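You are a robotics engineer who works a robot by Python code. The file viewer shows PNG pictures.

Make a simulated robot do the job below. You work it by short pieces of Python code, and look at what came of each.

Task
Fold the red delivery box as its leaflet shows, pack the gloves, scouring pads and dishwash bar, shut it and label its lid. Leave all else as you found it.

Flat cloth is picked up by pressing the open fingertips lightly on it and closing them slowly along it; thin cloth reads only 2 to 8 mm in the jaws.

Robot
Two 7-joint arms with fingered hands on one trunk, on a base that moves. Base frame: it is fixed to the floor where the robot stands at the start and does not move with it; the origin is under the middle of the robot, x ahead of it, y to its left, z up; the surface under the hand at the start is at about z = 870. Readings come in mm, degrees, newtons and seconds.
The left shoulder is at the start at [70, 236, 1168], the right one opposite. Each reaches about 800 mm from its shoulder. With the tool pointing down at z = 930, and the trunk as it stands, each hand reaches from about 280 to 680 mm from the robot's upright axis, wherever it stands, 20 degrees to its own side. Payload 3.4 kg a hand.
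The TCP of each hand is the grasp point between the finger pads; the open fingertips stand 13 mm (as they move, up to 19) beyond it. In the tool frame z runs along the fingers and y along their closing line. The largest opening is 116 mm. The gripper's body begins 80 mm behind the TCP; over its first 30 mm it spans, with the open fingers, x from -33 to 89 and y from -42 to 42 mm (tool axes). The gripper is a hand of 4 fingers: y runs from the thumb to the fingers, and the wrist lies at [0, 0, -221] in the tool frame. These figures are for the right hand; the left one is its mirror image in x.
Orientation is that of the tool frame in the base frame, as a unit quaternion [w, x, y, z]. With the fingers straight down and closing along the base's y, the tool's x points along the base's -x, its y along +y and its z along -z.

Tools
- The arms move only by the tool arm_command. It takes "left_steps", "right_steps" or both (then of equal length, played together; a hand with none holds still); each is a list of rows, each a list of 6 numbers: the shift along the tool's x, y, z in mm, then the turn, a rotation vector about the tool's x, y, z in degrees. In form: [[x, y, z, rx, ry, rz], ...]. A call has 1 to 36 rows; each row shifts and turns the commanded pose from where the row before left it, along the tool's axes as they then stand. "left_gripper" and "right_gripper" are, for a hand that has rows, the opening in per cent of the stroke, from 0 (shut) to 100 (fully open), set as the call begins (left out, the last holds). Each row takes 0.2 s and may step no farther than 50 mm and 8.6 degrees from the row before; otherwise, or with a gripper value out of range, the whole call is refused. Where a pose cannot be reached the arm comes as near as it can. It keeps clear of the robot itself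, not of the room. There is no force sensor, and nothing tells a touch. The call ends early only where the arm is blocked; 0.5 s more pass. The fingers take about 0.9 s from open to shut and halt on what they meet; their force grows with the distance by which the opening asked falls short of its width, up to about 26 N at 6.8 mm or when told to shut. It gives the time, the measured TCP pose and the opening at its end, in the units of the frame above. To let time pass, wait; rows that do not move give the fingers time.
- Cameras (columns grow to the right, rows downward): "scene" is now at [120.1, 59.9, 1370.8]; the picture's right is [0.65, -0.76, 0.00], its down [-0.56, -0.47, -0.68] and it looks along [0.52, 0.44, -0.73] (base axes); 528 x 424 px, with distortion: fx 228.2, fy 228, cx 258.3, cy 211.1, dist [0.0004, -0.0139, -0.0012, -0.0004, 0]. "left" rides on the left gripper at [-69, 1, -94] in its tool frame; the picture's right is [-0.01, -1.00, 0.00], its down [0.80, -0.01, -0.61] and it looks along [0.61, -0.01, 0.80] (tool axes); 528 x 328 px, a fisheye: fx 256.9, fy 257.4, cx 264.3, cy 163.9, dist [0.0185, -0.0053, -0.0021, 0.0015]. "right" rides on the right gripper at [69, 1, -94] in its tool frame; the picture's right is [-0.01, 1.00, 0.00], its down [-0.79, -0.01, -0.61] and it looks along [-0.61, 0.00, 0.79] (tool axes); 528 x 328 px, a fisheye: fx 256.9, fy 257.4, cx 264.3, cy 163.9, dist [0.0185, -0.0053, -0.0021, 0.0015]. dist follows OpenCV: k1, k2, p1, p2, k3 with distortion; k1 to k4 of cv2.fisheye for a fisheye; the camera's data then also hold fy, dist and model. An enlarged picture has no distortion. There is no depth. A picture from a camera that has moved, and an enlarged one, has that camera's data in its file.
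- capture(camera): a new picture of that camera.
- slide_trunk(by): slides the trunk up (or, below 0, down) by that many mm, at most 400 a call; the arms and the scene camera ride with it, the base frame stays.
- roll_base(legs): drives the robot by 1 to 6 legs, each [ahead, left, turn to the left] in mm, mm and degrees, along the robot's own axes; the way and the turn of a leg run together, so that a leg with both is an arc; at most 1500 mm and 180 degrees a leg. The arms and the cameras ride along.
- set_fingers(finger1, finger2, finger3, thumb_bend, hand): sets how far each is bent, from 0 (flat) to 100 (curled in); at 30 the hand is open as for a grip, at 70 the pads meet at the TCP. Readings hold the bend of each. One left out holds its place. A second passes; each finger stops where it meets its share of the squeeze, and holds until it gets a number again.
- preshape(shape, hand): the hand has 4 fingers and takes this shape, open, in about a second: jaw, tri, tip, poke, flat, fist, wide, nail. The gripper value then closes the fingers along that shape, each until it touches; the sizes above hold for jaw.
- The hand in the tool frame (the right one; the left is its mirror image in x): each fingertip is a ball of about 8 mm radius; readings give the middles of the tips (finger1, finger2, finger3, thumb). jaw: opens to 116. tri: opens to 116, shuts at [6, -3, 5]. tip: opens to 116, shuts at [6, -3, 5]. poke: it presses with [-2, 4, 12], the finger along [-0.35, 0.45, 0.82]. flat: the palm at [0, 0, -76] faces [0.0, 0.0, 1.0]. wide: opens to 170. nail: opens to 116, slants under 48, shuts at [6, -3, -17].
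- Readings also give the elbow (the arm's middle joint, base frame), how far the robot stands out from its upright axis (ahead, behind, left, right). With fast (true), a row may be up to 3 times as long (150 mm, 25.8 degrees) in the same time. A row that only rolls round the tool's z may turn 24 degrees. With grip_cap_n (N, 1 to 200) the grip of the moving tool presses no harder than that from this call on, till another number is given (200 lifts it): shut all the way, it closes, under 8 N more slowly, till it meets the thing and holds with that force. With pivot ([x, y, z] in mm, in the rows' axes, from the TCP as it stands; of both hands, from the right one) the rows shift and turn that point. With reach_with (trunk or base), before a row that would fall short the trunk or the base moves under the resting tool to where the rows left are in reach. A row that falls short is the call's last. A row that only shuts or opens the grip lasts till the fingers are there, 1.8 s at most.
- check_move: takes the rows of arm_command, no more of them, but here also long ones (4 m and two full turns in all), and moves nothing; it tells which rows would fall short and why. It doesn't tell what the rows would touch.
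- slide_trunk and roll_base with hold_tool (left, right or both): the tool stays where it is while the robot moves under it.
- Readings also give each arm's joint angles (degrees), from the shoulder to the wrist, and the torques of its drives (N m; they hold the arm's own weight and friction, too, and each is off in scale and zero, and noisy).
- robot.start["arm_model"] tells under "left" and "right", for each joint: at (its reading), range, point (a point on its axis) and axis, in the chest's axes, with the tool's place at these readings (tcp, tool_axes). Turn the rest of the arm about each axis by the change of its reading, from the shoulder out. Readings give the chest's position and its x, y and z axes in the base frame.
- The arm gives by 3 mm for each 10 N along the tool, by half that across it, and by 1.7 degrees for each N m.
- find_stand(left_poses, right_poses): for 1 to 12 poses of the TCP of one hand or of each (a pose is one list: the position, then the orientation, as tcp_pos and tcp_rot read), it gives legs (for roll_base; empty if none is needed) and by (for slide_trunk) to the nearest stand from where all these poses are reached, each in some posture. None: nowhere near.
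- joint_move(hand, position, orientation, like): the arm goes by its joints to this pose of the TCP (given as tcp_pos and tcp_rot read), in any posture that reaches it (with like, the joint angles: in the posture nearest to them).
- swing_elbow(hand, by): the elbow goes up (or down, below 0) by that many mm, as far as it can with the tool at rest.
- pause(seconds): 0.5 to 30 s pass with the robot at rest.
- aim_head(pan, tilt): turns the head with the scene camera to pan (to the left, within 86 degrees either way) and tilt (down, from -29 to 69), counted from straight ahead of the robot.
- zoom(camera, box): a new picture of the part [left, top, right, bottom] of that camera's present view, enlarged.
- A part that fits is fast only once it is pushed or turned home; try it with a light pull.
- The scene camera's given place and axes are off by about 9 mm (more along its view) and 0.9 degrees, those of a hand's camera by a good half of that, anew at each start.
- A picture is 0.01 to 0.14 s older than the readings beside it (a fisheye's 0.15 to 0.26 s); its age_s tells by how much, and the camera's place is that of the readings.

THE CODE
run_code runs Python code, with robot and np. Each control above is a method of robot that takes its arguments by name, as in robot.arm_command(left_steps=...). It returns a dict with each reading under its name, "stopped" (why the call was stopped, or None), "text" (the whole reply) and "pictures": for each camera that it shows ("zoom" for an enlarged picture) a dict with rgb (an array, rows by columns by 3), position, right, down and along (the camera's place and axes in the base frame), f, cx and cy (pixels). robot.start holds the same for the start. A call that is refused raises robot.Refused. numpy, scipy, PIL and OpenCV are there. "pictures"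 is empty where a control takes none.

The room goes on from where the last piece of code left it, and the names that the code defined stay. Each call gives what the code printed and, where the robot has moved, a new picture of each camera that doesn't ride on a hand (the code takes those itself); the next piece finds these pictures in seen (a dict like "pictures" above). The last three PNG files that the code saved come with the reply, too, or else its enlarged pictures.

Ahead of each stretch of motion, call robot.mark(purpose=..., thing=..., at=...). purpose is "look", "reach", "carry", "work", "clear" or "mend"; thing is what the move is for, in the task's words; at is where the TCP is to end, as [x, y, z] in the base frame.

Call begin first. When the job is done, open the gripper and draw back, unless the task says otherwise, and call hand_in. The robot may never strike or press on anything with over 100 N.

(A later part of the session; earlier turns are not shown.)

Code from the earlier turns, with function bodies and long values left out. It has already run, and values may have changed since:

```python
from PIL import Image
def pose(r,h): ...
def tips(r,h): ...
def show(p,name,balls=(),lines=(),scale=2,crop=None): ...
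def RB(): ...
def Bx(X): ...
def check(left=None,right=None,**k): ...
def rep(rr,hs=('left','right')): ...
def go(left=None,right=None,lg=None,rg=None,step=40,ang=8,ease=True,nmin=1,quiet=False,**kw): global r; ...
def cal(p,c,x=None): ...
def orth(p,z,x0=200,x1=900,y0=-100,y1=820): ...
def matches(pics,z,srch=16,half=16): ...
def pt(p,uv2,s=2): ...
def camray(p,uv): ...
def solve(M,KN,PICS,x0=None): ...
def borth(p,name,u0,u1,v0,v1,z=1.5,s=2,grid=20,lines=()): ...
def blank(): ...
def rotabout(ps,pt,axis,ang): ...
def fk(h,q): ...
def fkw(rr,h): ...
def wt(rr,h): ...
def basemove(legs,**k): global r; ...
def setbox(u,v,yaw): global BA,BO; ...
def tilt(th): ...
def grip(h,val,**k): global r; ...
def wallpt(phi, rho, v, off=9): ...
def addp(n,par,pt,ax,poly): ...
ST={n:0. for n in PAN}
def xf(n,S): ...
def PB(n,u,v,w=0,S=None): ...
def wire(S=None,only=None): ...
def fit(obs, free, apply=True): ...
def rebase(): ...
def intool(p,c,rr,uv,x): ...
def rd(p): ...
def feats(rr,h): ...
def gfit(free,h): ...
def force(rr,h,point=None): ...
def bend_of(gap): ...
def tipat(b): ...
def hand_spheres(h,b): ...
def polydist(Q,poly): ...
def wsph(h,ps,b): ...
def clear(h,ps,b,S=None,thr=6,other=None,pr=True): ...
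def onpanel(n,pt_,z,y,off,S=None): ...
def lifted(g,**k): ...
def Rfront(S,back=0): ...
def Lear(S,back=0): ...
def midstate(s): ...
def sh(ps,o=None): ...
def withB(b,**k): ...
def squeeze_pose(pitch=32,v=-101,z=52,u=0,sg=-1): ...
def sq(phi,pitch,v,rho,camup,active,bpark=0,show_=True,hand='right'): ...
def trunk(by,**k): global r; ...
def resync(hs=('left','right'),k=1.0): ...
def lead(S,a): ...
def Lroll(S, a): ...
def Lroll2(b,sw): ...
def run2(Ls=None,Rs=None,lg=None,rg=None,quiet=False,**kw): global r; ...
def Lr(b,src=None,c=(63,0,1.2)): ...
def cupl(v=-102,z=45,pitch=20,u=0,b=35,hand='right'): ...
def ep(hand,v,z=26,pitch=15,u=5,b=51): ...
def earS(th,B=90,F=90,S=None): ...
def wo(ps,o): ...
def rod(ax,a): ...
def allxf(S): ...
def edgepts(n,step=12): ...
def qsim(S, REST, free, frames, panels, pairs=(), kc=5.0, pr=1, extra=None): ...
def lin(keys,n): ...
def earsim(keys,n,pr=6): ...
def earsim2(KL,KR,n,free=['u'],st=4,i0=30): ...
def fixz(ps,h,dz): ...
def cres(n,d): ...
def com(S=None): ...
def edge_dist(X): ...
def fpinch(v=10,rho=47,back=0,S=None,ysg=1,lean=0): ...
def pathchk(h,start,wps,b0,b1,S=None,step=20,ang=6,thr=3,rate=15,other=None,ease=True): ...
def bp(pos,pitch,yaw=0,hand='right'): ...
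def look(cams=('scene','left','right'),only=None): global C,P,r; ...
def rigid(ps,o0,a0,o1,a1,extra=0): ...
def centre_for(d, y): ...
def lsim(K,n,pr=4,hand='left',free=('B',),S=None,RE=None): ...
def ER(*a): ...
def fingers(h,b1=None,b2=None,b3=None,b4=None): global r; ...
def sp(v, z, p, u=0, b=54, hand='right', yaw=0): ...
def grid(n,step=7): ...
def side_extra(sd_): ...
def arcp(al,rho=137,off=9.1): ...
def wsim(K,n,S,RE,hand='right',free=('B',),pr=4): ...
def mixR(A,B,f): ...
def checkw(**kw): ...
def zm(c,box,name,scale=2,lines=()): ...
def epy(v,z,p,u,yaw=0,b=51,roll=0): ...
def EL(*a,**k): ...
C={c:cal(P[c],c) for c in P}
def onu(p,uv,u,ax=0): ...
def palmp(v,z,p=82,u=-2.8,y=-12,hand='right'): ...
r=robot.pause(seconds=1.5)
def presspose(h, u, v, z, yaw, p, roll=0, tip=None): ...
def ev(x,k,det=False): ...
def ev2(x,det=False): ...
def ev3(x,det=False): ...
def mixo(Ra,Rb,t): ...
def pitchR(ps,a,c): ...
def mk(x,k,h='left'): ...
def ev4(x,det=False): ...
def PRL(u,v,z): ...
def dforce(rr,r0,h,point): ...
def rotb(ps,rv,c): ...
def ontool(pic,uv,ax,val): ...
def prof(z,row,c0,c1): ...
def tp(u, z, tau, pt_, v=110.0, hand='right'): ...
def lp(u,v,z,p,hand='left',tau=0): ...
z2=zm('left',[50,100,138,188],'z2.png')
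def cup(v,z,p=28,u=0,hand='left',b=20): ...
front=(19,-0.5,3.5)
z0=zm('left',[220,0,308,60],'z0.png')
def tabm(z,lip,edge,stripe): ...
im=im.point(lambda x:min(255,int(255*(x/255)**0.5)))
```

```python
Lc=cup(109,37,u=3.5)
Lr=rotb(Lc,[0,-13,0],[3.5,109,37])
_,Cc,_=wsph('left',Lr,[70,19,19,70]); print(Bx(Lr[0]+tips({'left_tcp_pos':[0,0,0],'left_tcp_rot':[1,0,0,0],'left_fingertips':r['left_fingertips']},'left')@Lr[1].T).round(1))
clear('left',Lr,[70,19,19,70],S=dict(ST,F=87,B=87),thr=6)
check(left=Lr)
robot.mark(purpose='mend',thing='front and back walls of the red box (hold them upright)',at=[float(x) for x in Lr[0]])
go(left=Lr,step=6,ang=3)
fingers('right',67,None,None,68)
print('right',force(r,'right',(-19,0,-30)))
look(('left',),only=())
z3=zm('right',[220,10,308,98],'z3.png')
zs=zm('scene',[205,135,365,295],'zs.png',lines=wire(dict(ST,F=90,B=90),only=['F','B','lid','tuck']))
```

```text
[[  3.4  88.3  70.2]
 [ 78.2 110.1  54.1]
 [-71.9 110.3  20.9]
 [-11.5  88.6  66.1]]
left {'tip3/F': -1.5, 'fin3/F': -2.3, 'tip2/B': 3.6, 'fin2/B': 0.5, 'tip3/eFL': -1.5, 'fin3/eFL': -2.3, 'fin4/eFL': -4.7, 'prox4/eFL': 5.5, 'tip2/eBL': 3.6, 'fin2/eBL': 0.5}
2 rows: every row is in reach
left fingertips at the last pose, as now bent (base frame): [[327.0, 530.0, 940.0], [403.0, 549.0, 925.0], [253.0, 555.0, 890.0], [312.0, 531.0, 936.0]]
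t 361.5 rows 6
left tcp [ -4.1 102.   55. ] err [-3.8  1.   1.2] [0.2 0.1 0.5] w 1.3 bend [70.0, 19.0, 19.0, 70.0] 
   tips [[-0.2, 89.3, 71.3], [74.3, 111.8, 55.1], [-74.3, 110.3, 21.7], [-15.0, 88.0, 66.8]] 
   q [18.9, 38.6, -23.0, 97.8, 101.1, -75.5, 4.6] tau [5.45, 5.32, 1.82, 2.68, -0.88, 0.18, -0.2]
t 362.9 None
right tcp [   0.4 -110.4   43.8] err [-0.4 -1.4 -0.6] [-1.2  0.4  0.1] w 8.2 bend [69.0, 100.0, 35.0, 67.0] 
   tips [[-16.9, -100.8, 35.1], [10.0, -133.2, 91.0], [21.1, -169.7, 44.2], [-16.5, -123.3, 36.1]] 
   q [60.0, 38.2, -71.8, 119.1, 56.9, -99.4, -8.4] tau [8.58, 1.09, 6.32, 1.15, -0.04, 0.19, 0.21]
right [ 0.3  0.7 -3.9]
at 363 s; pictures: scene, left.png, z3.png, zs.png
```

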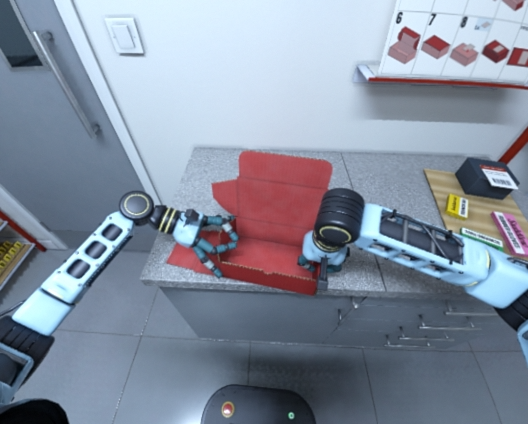

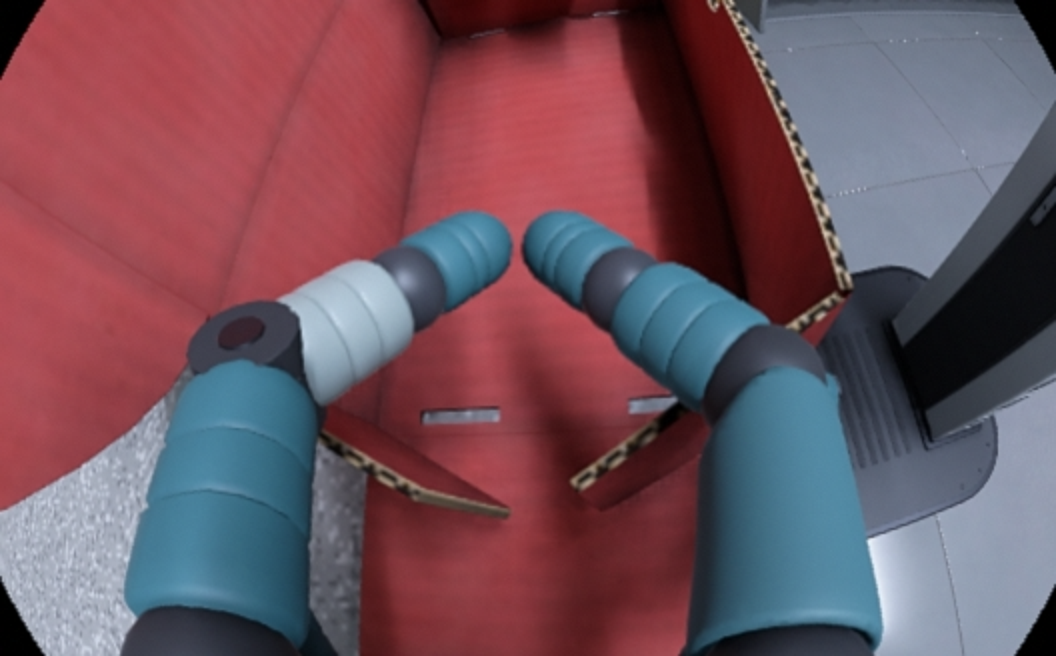

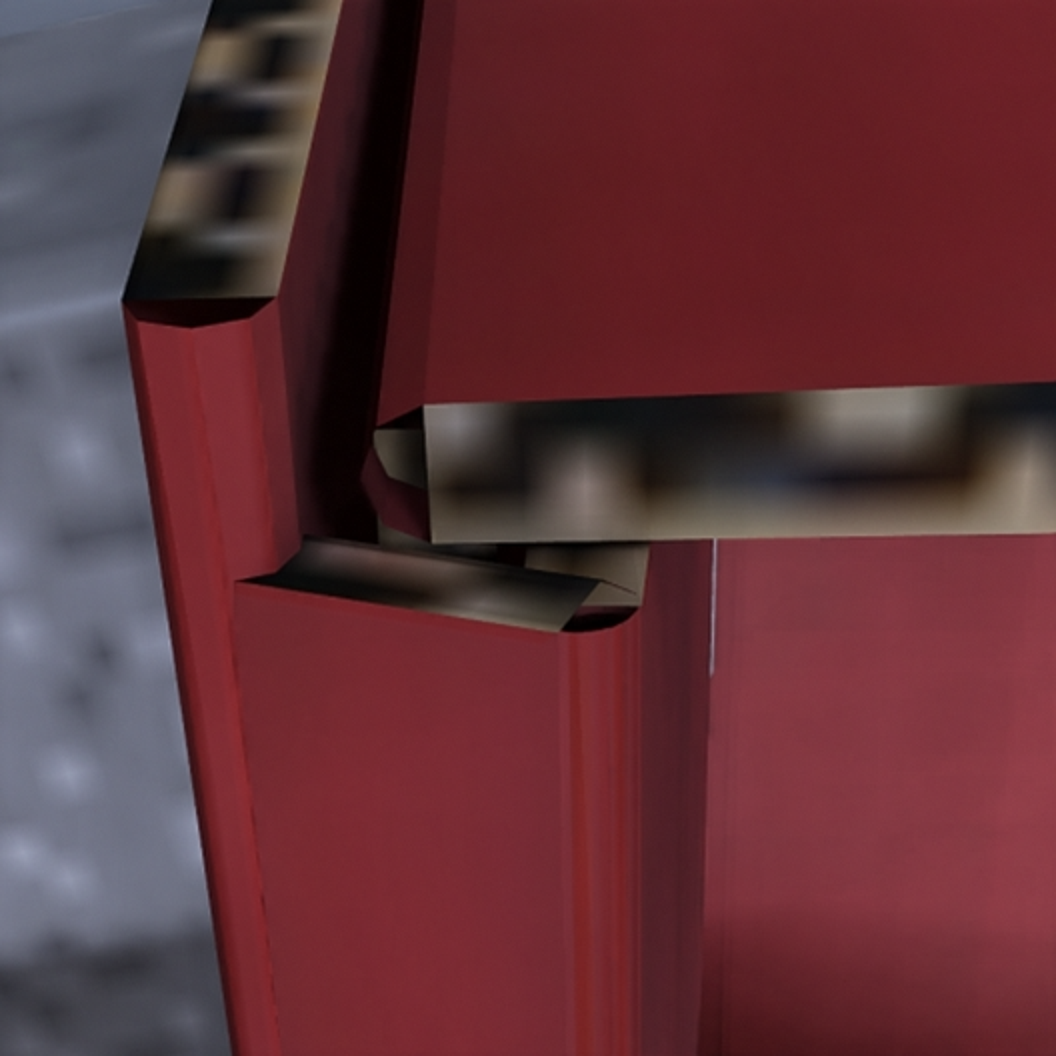

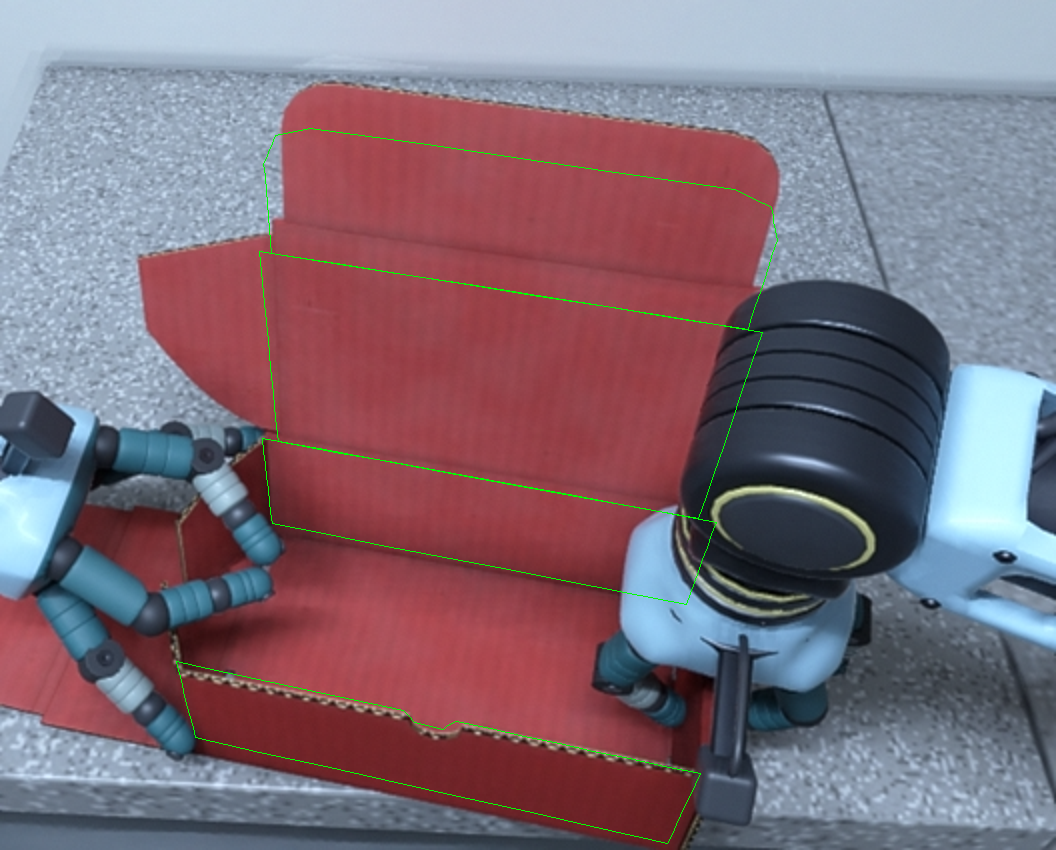

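```python
obs=[(zs,(190,751),2,'base',-63,113),(zs,(671,845),2,'base',-63,-113),(zs,(42,722),2,'oL',-64,185.5),(zs,(136,507),2,'oL',64,185.5),
     (zs,(181,672),2,'F',-135,110),(zs,(409,717),2,'F',-135,11),(zs,(461,728),2,'F',-135,-11),(zs,(697,777),2,'F',-135,-110),
     (zs,(274,220),2,'lid',259,102),(zs,(763,287),2,'lid',259,-102),(zs,(325,83),2,'tuck',324.5,77),(zs,(735,132),2,'tuck',324.5,-77),(zs,(139,257),2,'fL',229,164)]
fit(obs,['u','v','yaw','F','B','oL'])
show(zs,'zs.png',lines=wire(only=['base','F','B','lid','tuck','oL','eFL','eBL']),balls=tips(r,'left'))
show(C['left'],'left.png',lines=wire(only=['base','F','B','oL','eFL','eBL']))
clear('left',pose(r,'left'),[70,19,19,70],thr=6)
```

```text
{'u': -3.4, 'v': -0.8, 'yaw': 1.2, 'F': 90.6, 'B': 81.7, 'oL': -0.9} res [1.3 3.5 0.4 1.  1.8 0.9 0.6 3.3 0.8 1.3 1.9 1.1 0.9]
left {'tip3/F': -1.4, 'fin3/F': 0.3, 'tip2/B': 0.1, 'fin2/B': -1.3, 'tip3/eFL': -1.4, 'fin3/eFL': 0.3, 'fin4/eFL': -1.3, 'tip2/eBL': 0.1, 'fin2/eBL': -1.3}
at 363 s; pictures: zs.png, left.png
```

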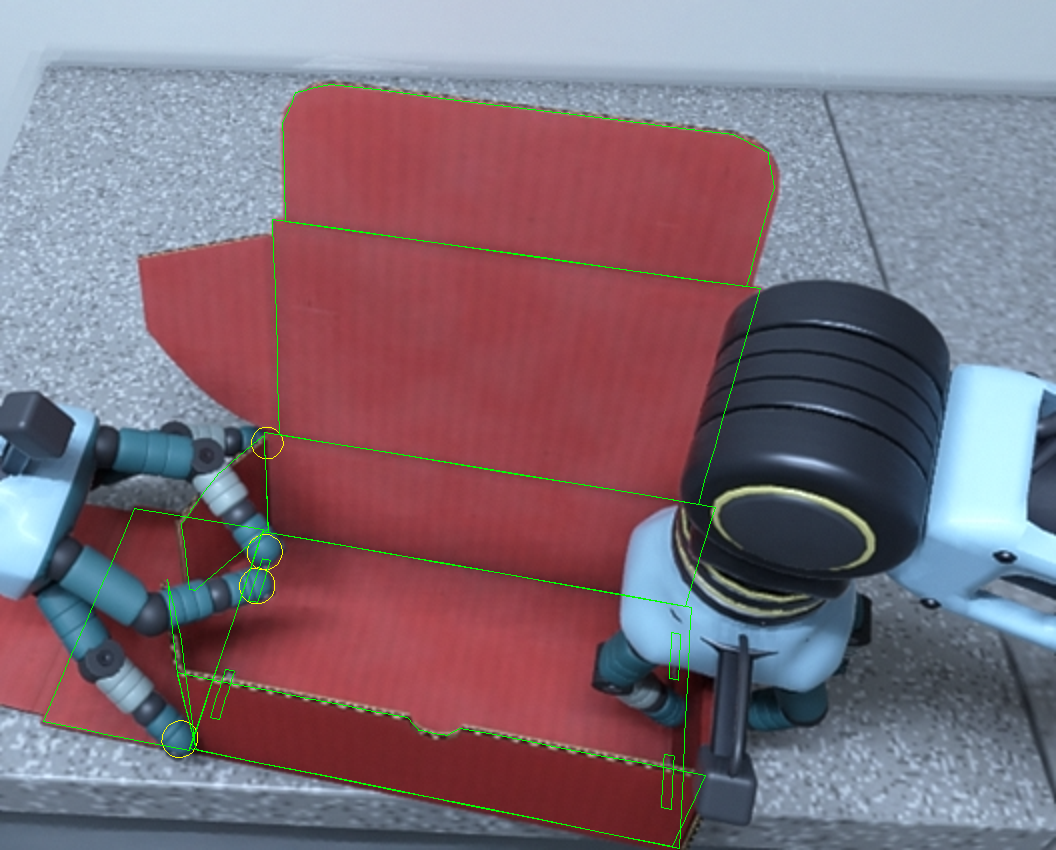

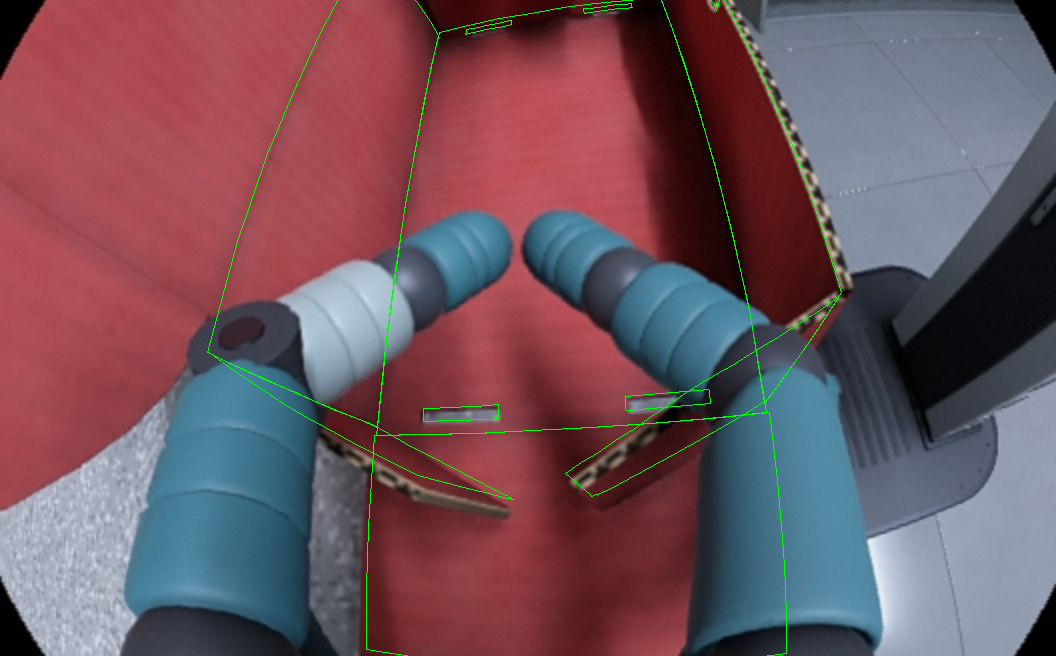

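```python
Lr2=wo(Lr,RB()@np.array([0,-6,5.5]))
go(left=[wo(Lr,[0,0,4.5]),Lr2],step=3)
z3=zm('right',[220,10,308,98],'z3.png')
z0=zm('left',[222,0,310,60],'z0.png')
zs=zm('scene',[205,135,365,295],'zs.png',lines=wire(dict(ST,F=90,B=90),only=['F','B','lid','tuck']))
```

```text
t 364.7 rows 5
left tcp [-3.9 96.8 58.2] err [-3.5  1.9 -1.1] [ 0.1 -0.4  0.9] w 3.0 bend [70.0, 19.0, 16.0, 70.0] 
   tips [[1.9, 84.8, 74.1], [74.2, 107.3, 59.2], [-77.6, 105.6, 24.2], [-15.2, 83.4, 69.7]] 
   q [18.6, 38.6, -23.0, 99.3, 100.5, -74.5, 5.6] tau [6.87, 2.09, 3.18, 6.22, 0.99, 0.1, 0.03]
at 365 s; pictures: scene, z3.png, z0.png, zs.png
```

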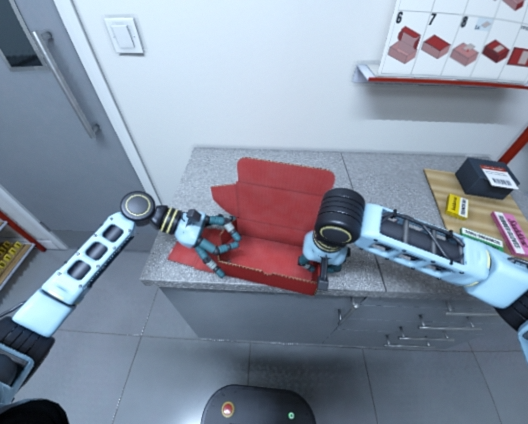

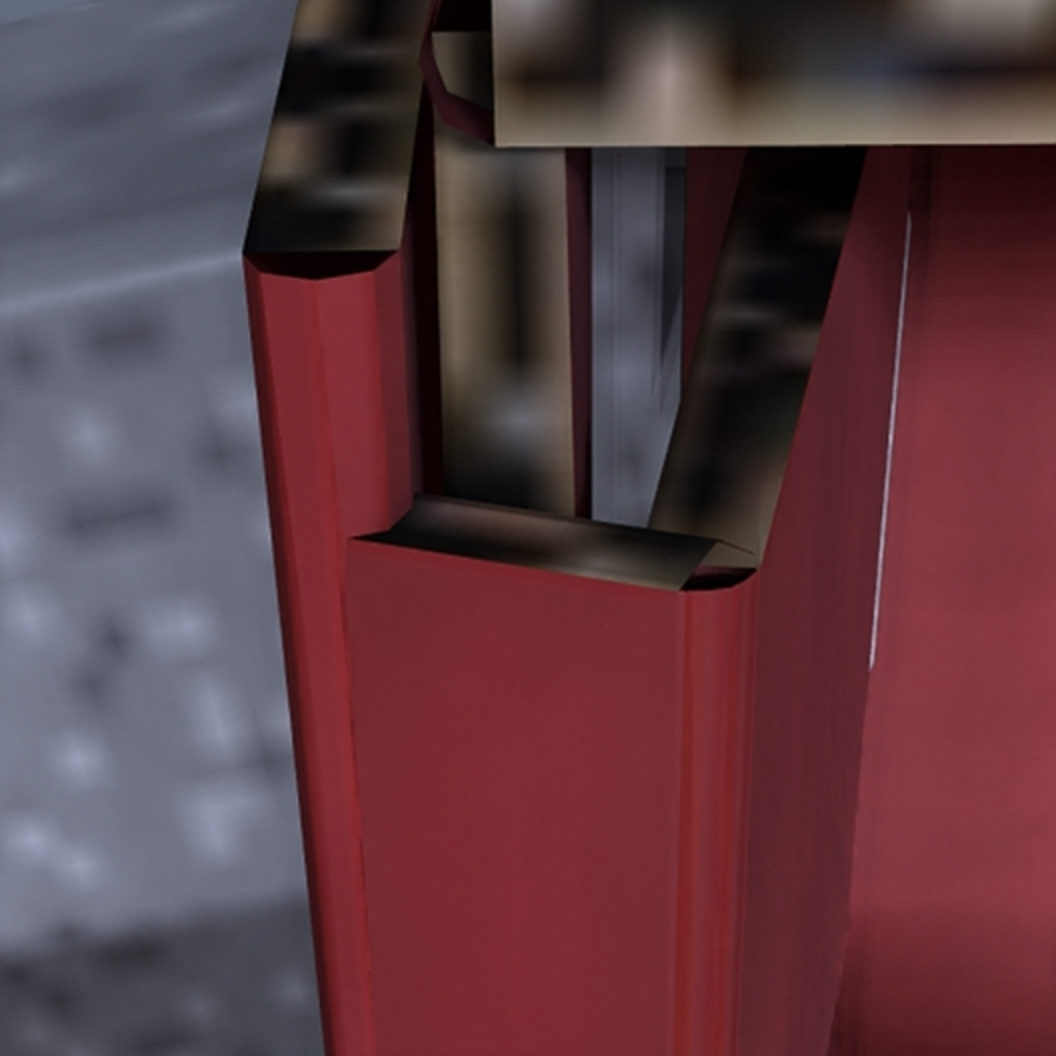

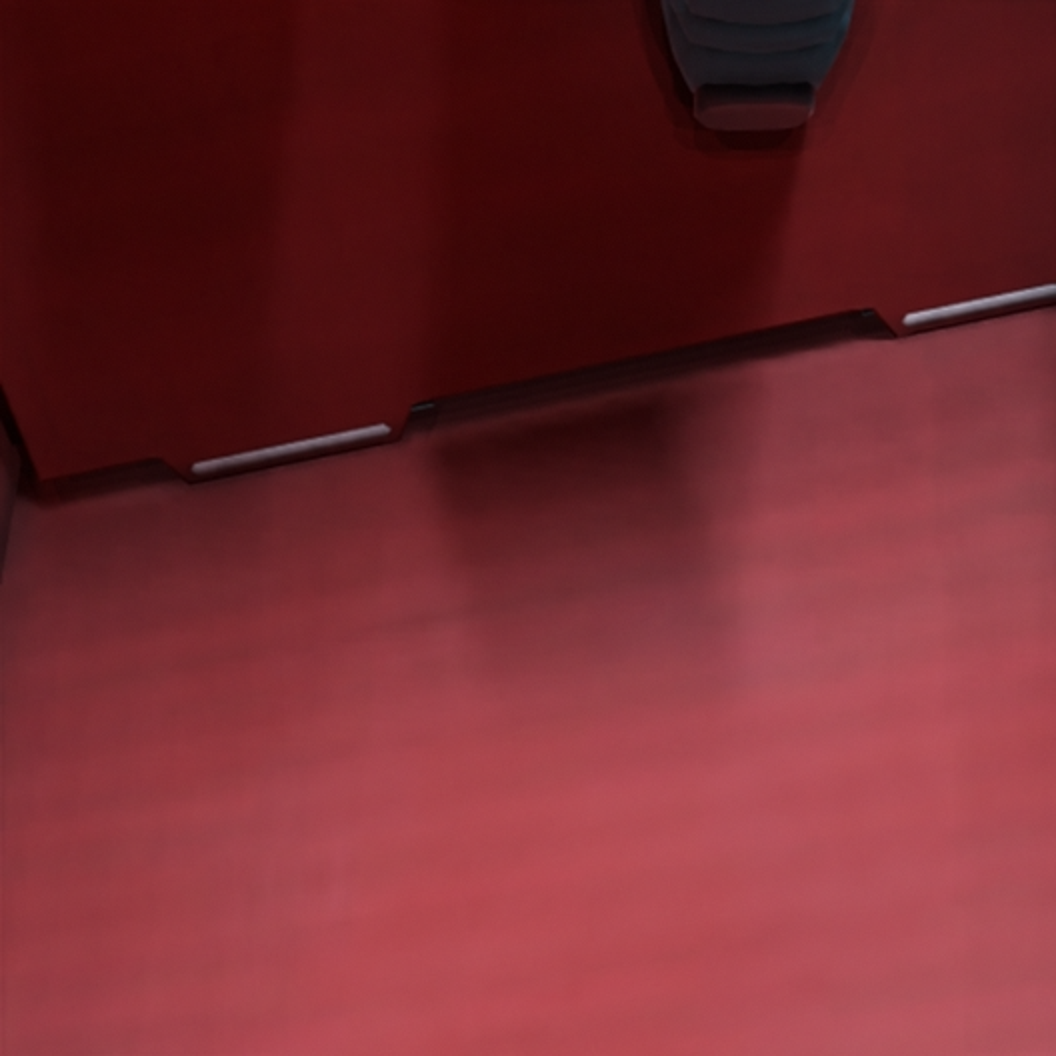

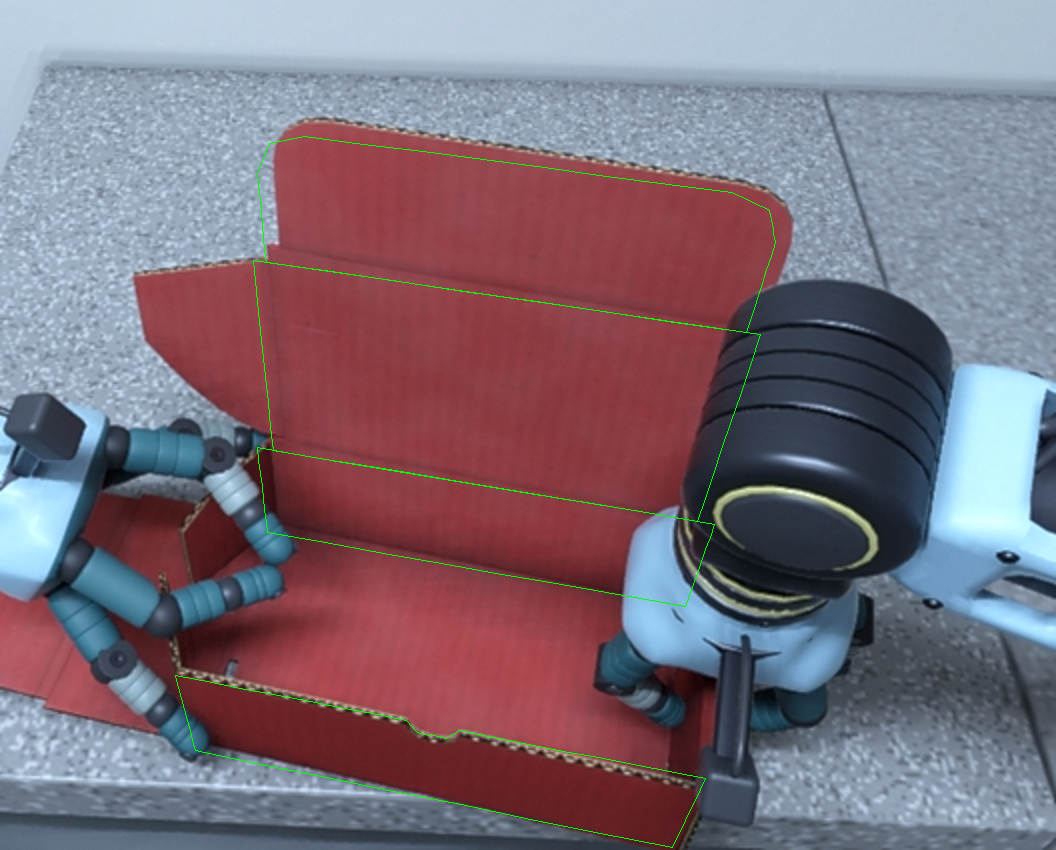

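```python
def slope(z,a,b):
    a,b=onu(z,a,-60,0),onu(z,b,-60,0); print(a.round(1),b.round(1),np.degrees(np.arctan2(b[2]-a[2],b[1]-a[1])).round(1),np.linalg.norm(a-b).round(2))
slope(z3,(352,538),(680,590)); slope(z3,(415,495),(715,541))
print('outer',onu(z3,(245,252),-64,0).round(1),onu(z3,(297,0),-64,0).round(1))
print('inner',onu(z3,(757,568),-60,0).round(1),onu(z3,(865,148),-60,0).round(1))
print(Bx(z3['position']))
im=Image.fromarray(z0['rgb'].astype(np.uint8)).crop((150,170,250,250)).resize((1000,800),Image.BICUBIC); im=im.point(lambda x:min(255,int(255*(x/255)**0.45))); im.save('b.png')
```

```text
[ -60.  -113.1   73.6] [ -60.  -106.9   75.9] 20.3 6.66
[ -60.  -112.    71.6] [ -60.  -106.2   73.8] 20.3 6.23
outer [ -64.  -115.1   70.4] [ -64.  -115.2   54.2]
inner [ -60.  -105.4   75. ] [ -60.  -101.5   51.3]
[ -80.99003998 -109.09869557  122.4266063 ]
at 365 s; pictures: b.png
```

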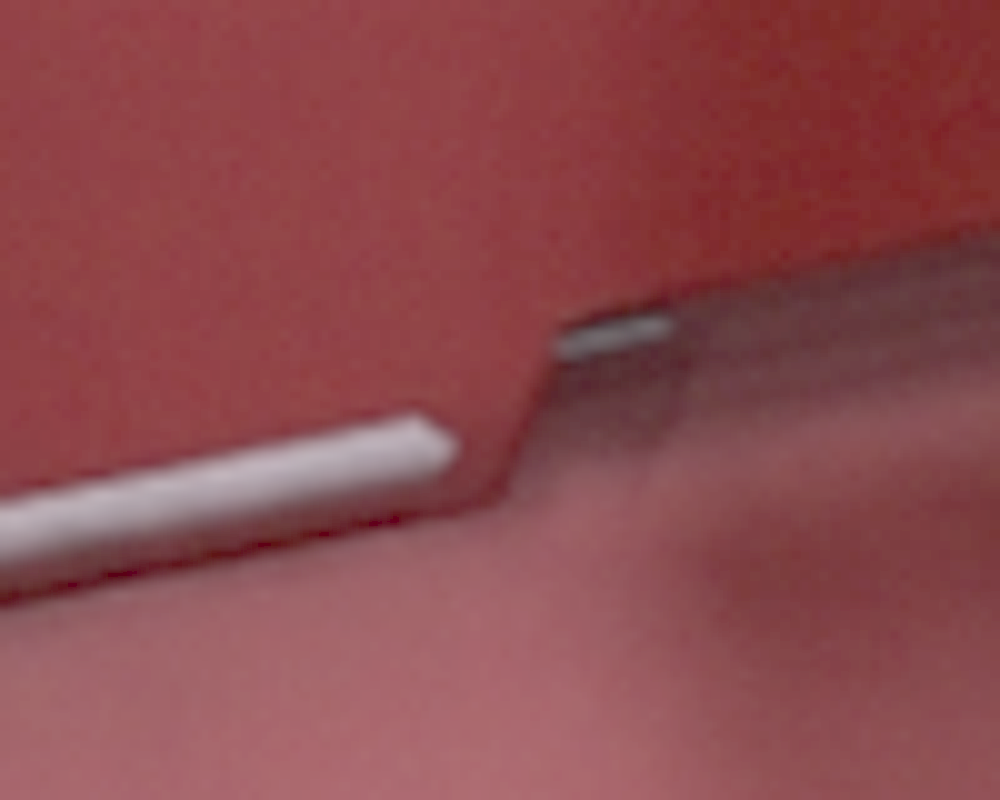

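```python
for n,q,z in (('ear/slot',(592,250),2.3),('lip',(685,250),2.3),('stripe',(907,250),3.8),('stripe end',(873,665),3.8),('stripe start',(910,210),3.8)):
    print(n,onu(z3,q,z,2).round(1))
print(z3['f'])
print('lipL',onu(z0,(434,404),2.3,2).round(1),'tab end',onu(z0,(400,440),2.3,2).round(1))
rep(r,['right'])
im=Image.fromarray(z3['rgb'].astype(np.uint8)).crop((260,50,500,350)).resize((840,1050),Image.BICUBIC); im=im.point(lambda x:min(255,int(255*(x/255)**0.6))); im.save('b.png')
```

```text
ear/slot [ -41.7 -107.8    2.3]
lip [ -41.7 -103.7    2.3]
stripe [-42.1 -94.2   3.8]
stripe end [-23.8 -94.    3.8]
stripe start [-43.7 -94.3   3.8]
1250.1
lipL [  16.2 -100.3    2.3] tab end [ 19.3 -96.2   2.3]
right tcp [   0.8 -110.7   44.4] err [-0.  -1.7  0. ] [-1.2  0.3  0.1] w 11.9 bend [66.0, 99.0, 35.0, 68.0] 
   tips [[-17.2, -97.1, 35.2], [11.4, -128.4, 88.4], [21.6, -170.0, 44.8], [-16.0, -123.6, 35.5]] 
   q [60.0, 38.4, -71.7, 119.4, 56.9, -99.5, -8.4] tau [8.83, 0.43, 5.77, 1.3, 0.19, 0.65, 0.18]
at 365 s; pictures: b.png
```

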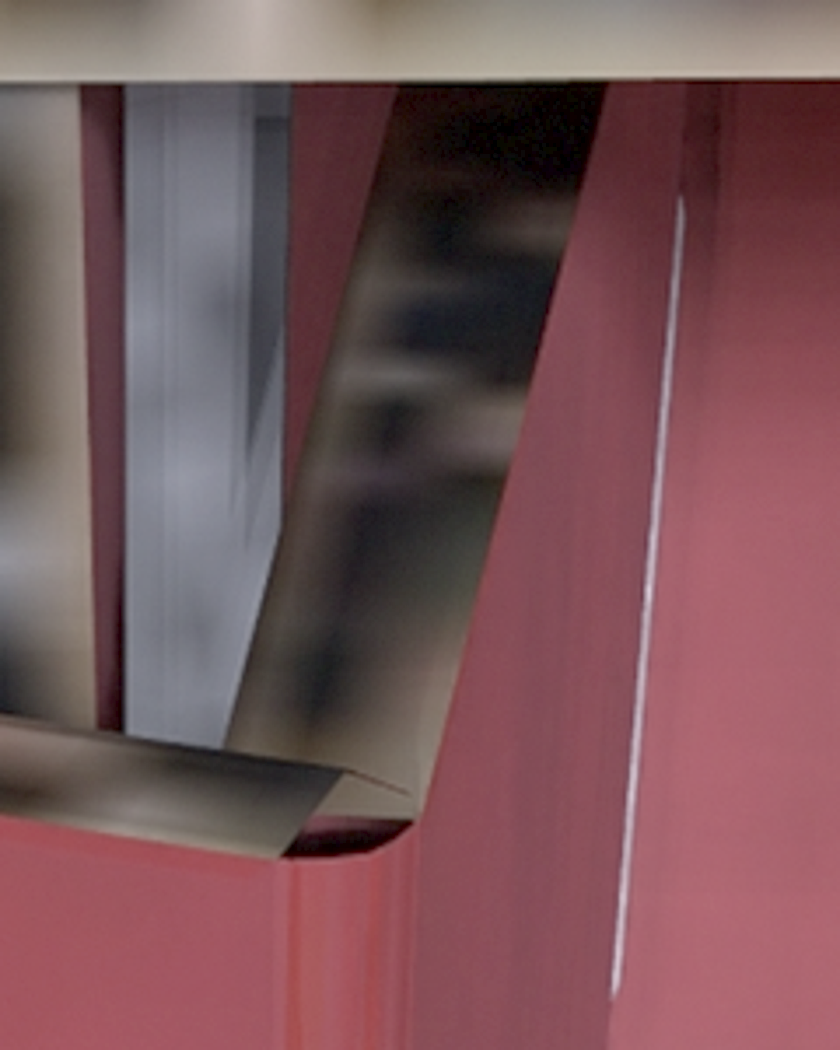

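```python
robot.mark(purpose='work',thing='right inner wall of the red box (press it out and its top down)',at=[float(x) for x in tp(-17,30,12,front,v=109.5)[0]])
fingers('right',72,None,None,68)
z3=zm('right',[220,10,308,98],'z3.png')
z0=zm('left',[222,0,310,60],'z0.png')
```

```text
t 366.6 None
right tcp [   2.  -109.7   43.1] err [ 1.1 -0.7 -1.3] [-1.5  0.4  0.1] w 5.9 bend [71.0, 100.0, 35.0, 67.0] 
   tips [[-15.4, -103.4, 36.0], [11.9, -132.3, 90.4], [22.7, -169.0, 43.7], [-15.2, -124.6, 34.5]] 
   q [60.0, 38.2, -71.9, 119.1, 56.9, -99.6, -8.4] tau [8.62, 1.17, 6.51, 1.81, 0.14, 0.58, 0.21]
at 367 s; pictures: scene, z3.png, z0.png
```

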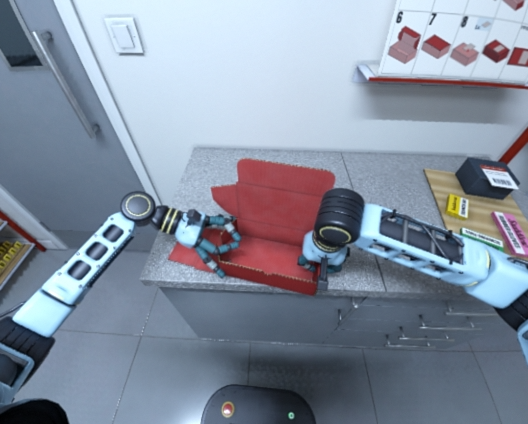

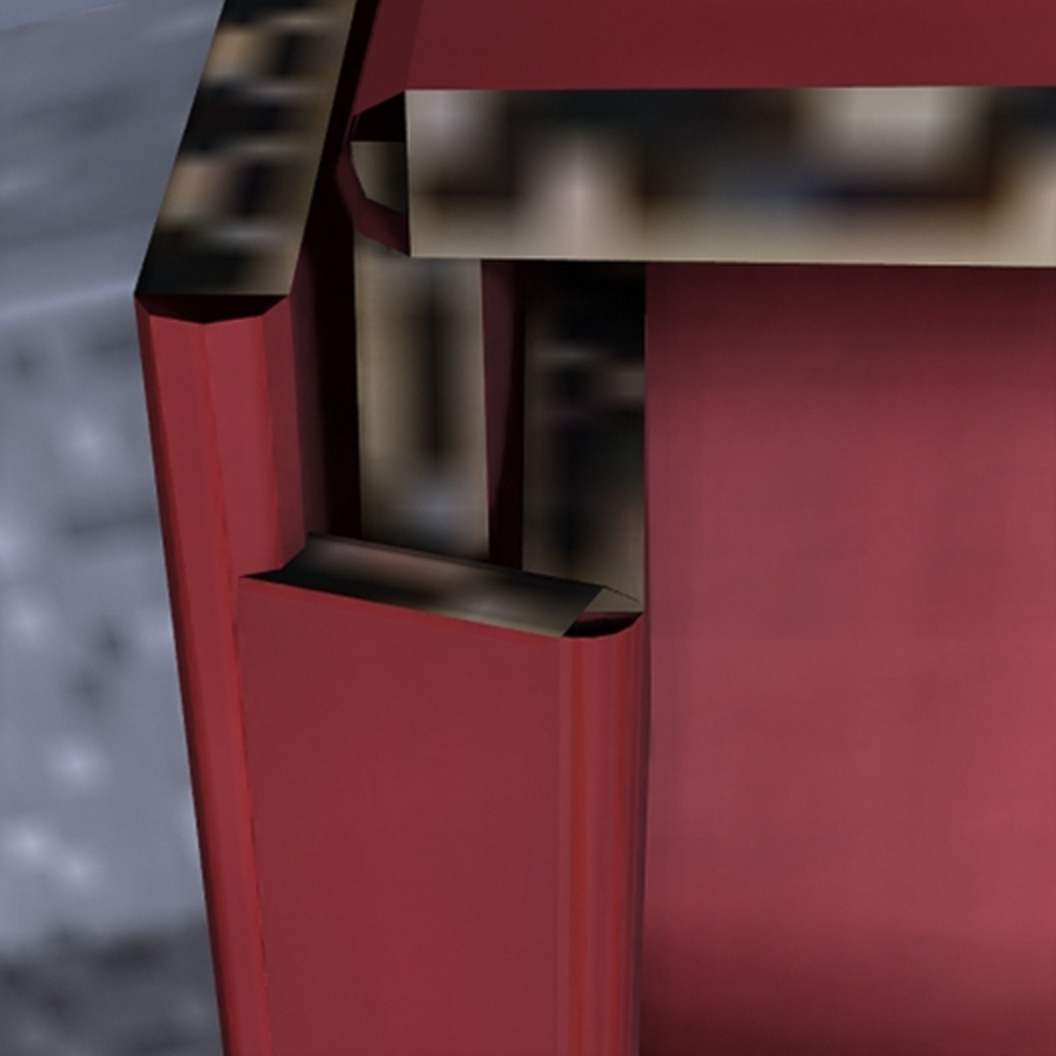

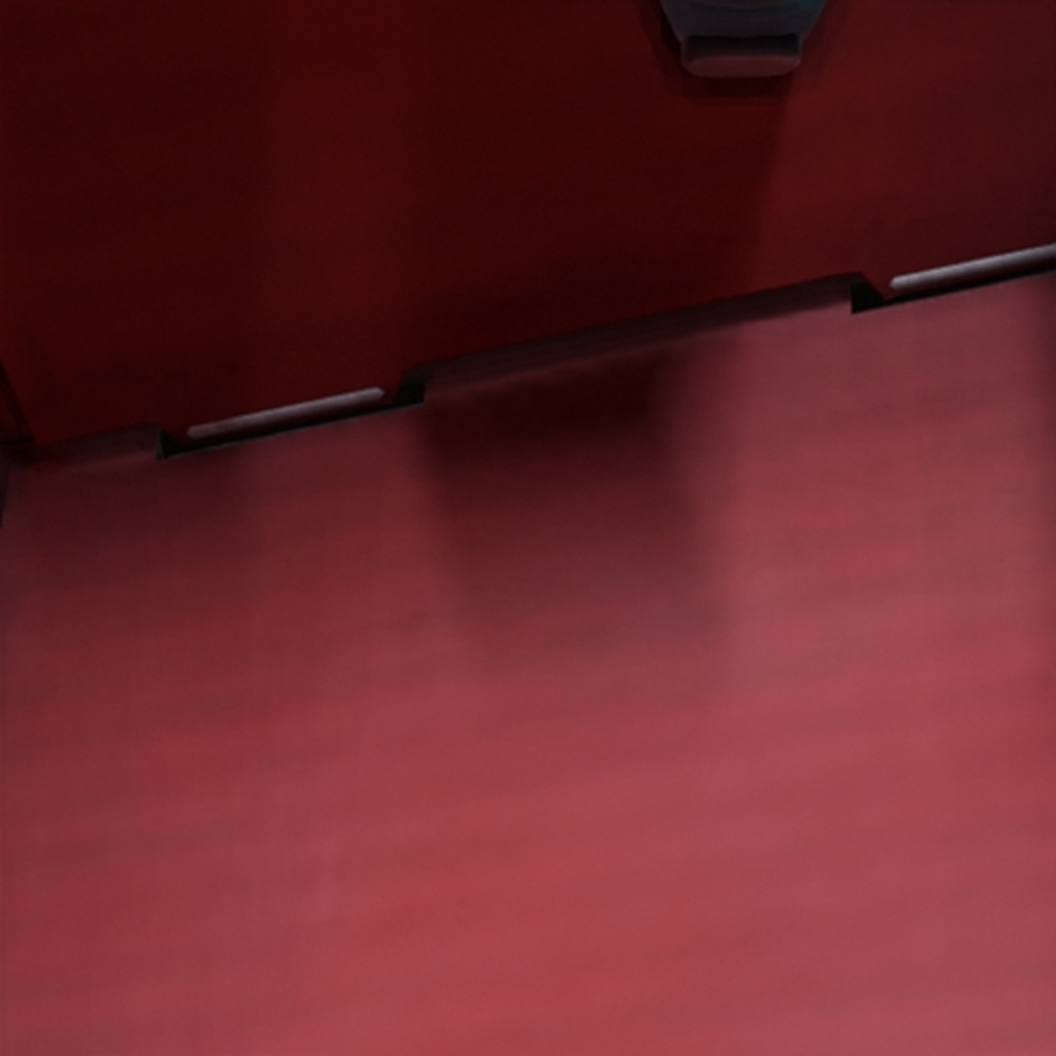

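```python
go(right=tp(-17,31,12,front,v=109.5),step=3,quiet=True)
print('right',force(r,'right',(-19,0,-30)))
fingers('right',68,None,None,68)
print('right',force(r,'right',(-19,0,-30)))
z3=zm('right',[220,10,308,98],'z3.png')
z0=zm('left',[222,0,310,60],'z0.png')
print([l for l in r['text'].split('\n') if not l.startswith(('left_','right_'))])
```

```text
right [ -0.6   4.3 -14.5]
t 368.7 None
right tcp [   1.3 -111.9   41.1] err [ 0.4 -2.9  2.7] [-1.7 -0.1  0.3] w 7.7 bend [68.0, 100.0, 35.0, 69.0] 
   tips [[-16.6, -100.2, 33.1], [10.9, -131.9, 89.6], [22.2, -171.1, 42.2], [-15.5, -123.3, 32.3]] 
   q [59.8, 38.3, -72.2, 119.2, 56.2, -99.5, -8.7] tau [5.29, 0.29, 4.03, 1.24, 0.74, 1.59, 0.45]
right [  0.4   7.4 -13.2]
['clock: 368.7', 'trunk travel left (down, up): [-705.0, 235.0]', 'robot x, y, heading: [-112.9, 397.1, 5.9]', 'stands out: [538.0, 263.0, 472.0, 452.0]', 'chest position: [-110.9, 399.2, 1198.3]', 'chest axes: [[0.995, 0.0994, -0.0011], [-0.0994, 0.995, -0.0001], [0.0011, 0.0002, 1.0]]', 'head pan, tilt: [5.0, 47.9]']
at 369 s; pictures: scene, z3.png, z0.png
```

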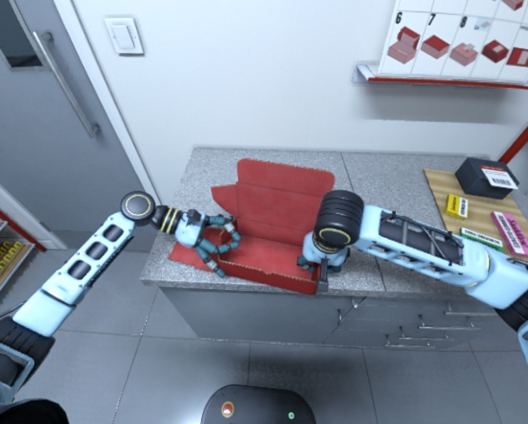

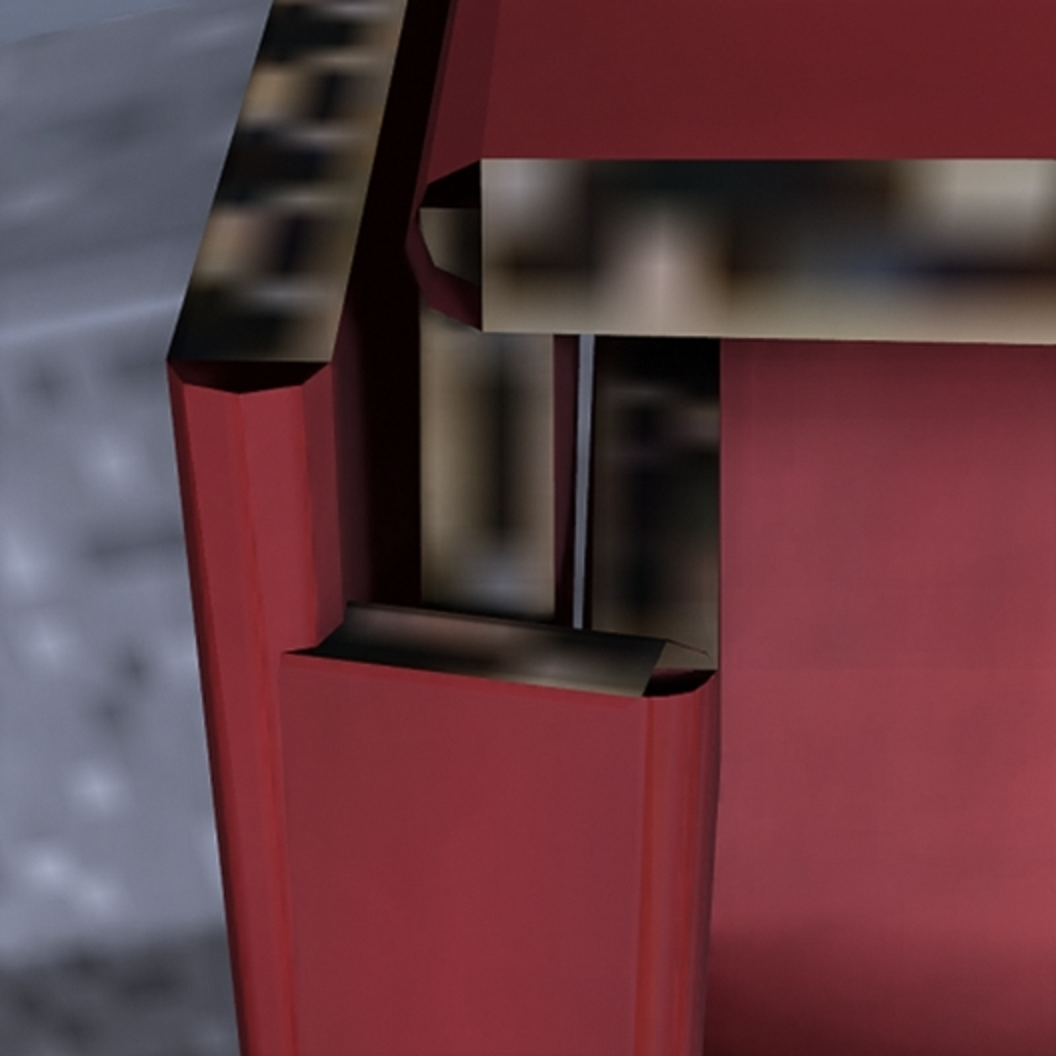

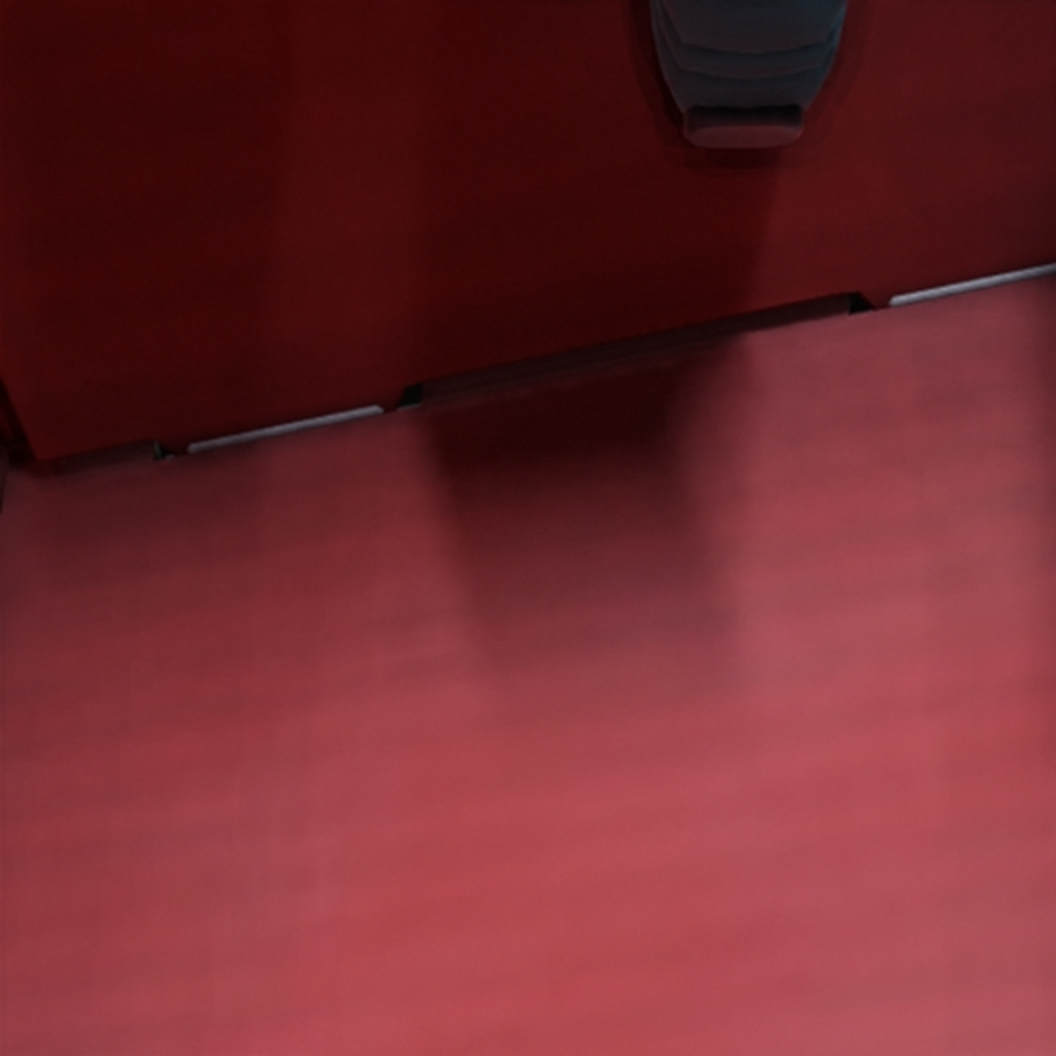

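```python
slope(z3,(282,652),(641,697))
go(right=tp(-17,24,12,front,v=112),step=3)
print('right',force(r,'right',(-19,0,-30)))
z3=zm('right',[220,10,308,98],'z3.png')
z0=zm('left',[222,0,310,60],'z0.png')
print([l for l in r['text'].split('\n') if not l.startswith(('left_','right_'))])
```

```text
[ -60.  -116.7   74.2] [ -60.  -110.1   75.8] 14.1 6.79
t 369.7 rows 3
right tcp [   1.7 -111.2   38.7] err [0.8 0.3 7.3] [-1.1 -0.1  0. ] w 6.6 bend [70.0, 100.0, 35.0, 66.0] 
   tips [[-17.0, -101.9, 30.3], [10.6, -131.7, 88.7], [22.3, -170.5, 39.1], [-15.1, -124.2, 30.9]] 
   q [59.3, 38.7, -72.1, 119.2, 55.9, -98.5, -8.6] tau [0.77, 2.75, 0.04, -0.82, 1.21, 0.33, 0.2]
right [  0.1   1.9 -24.3]
['clock: 369.7', "right joints allow a turn about the tool's z of: [200.0, -170.0]", 'trunk travel left (down, up): [-705.0, 235.0]', 'robot x, y, heading: [-112.9, 397.2, 5.9]', 'stands out: [537.0, 263.0, 473.0, 452.0]', 'chest position: [-111.9, 399.6, 1198.5]', 'chest axes: [[0.995, 0.0998, -0.0003], [-0.0998, 0.995, -0.0012], [0.0002, 0.0012, 1.0]]', 'head pan, tilt: [5.0, 47.9]']
at 370 s; pictures: scene, z3.png, z0.png
```

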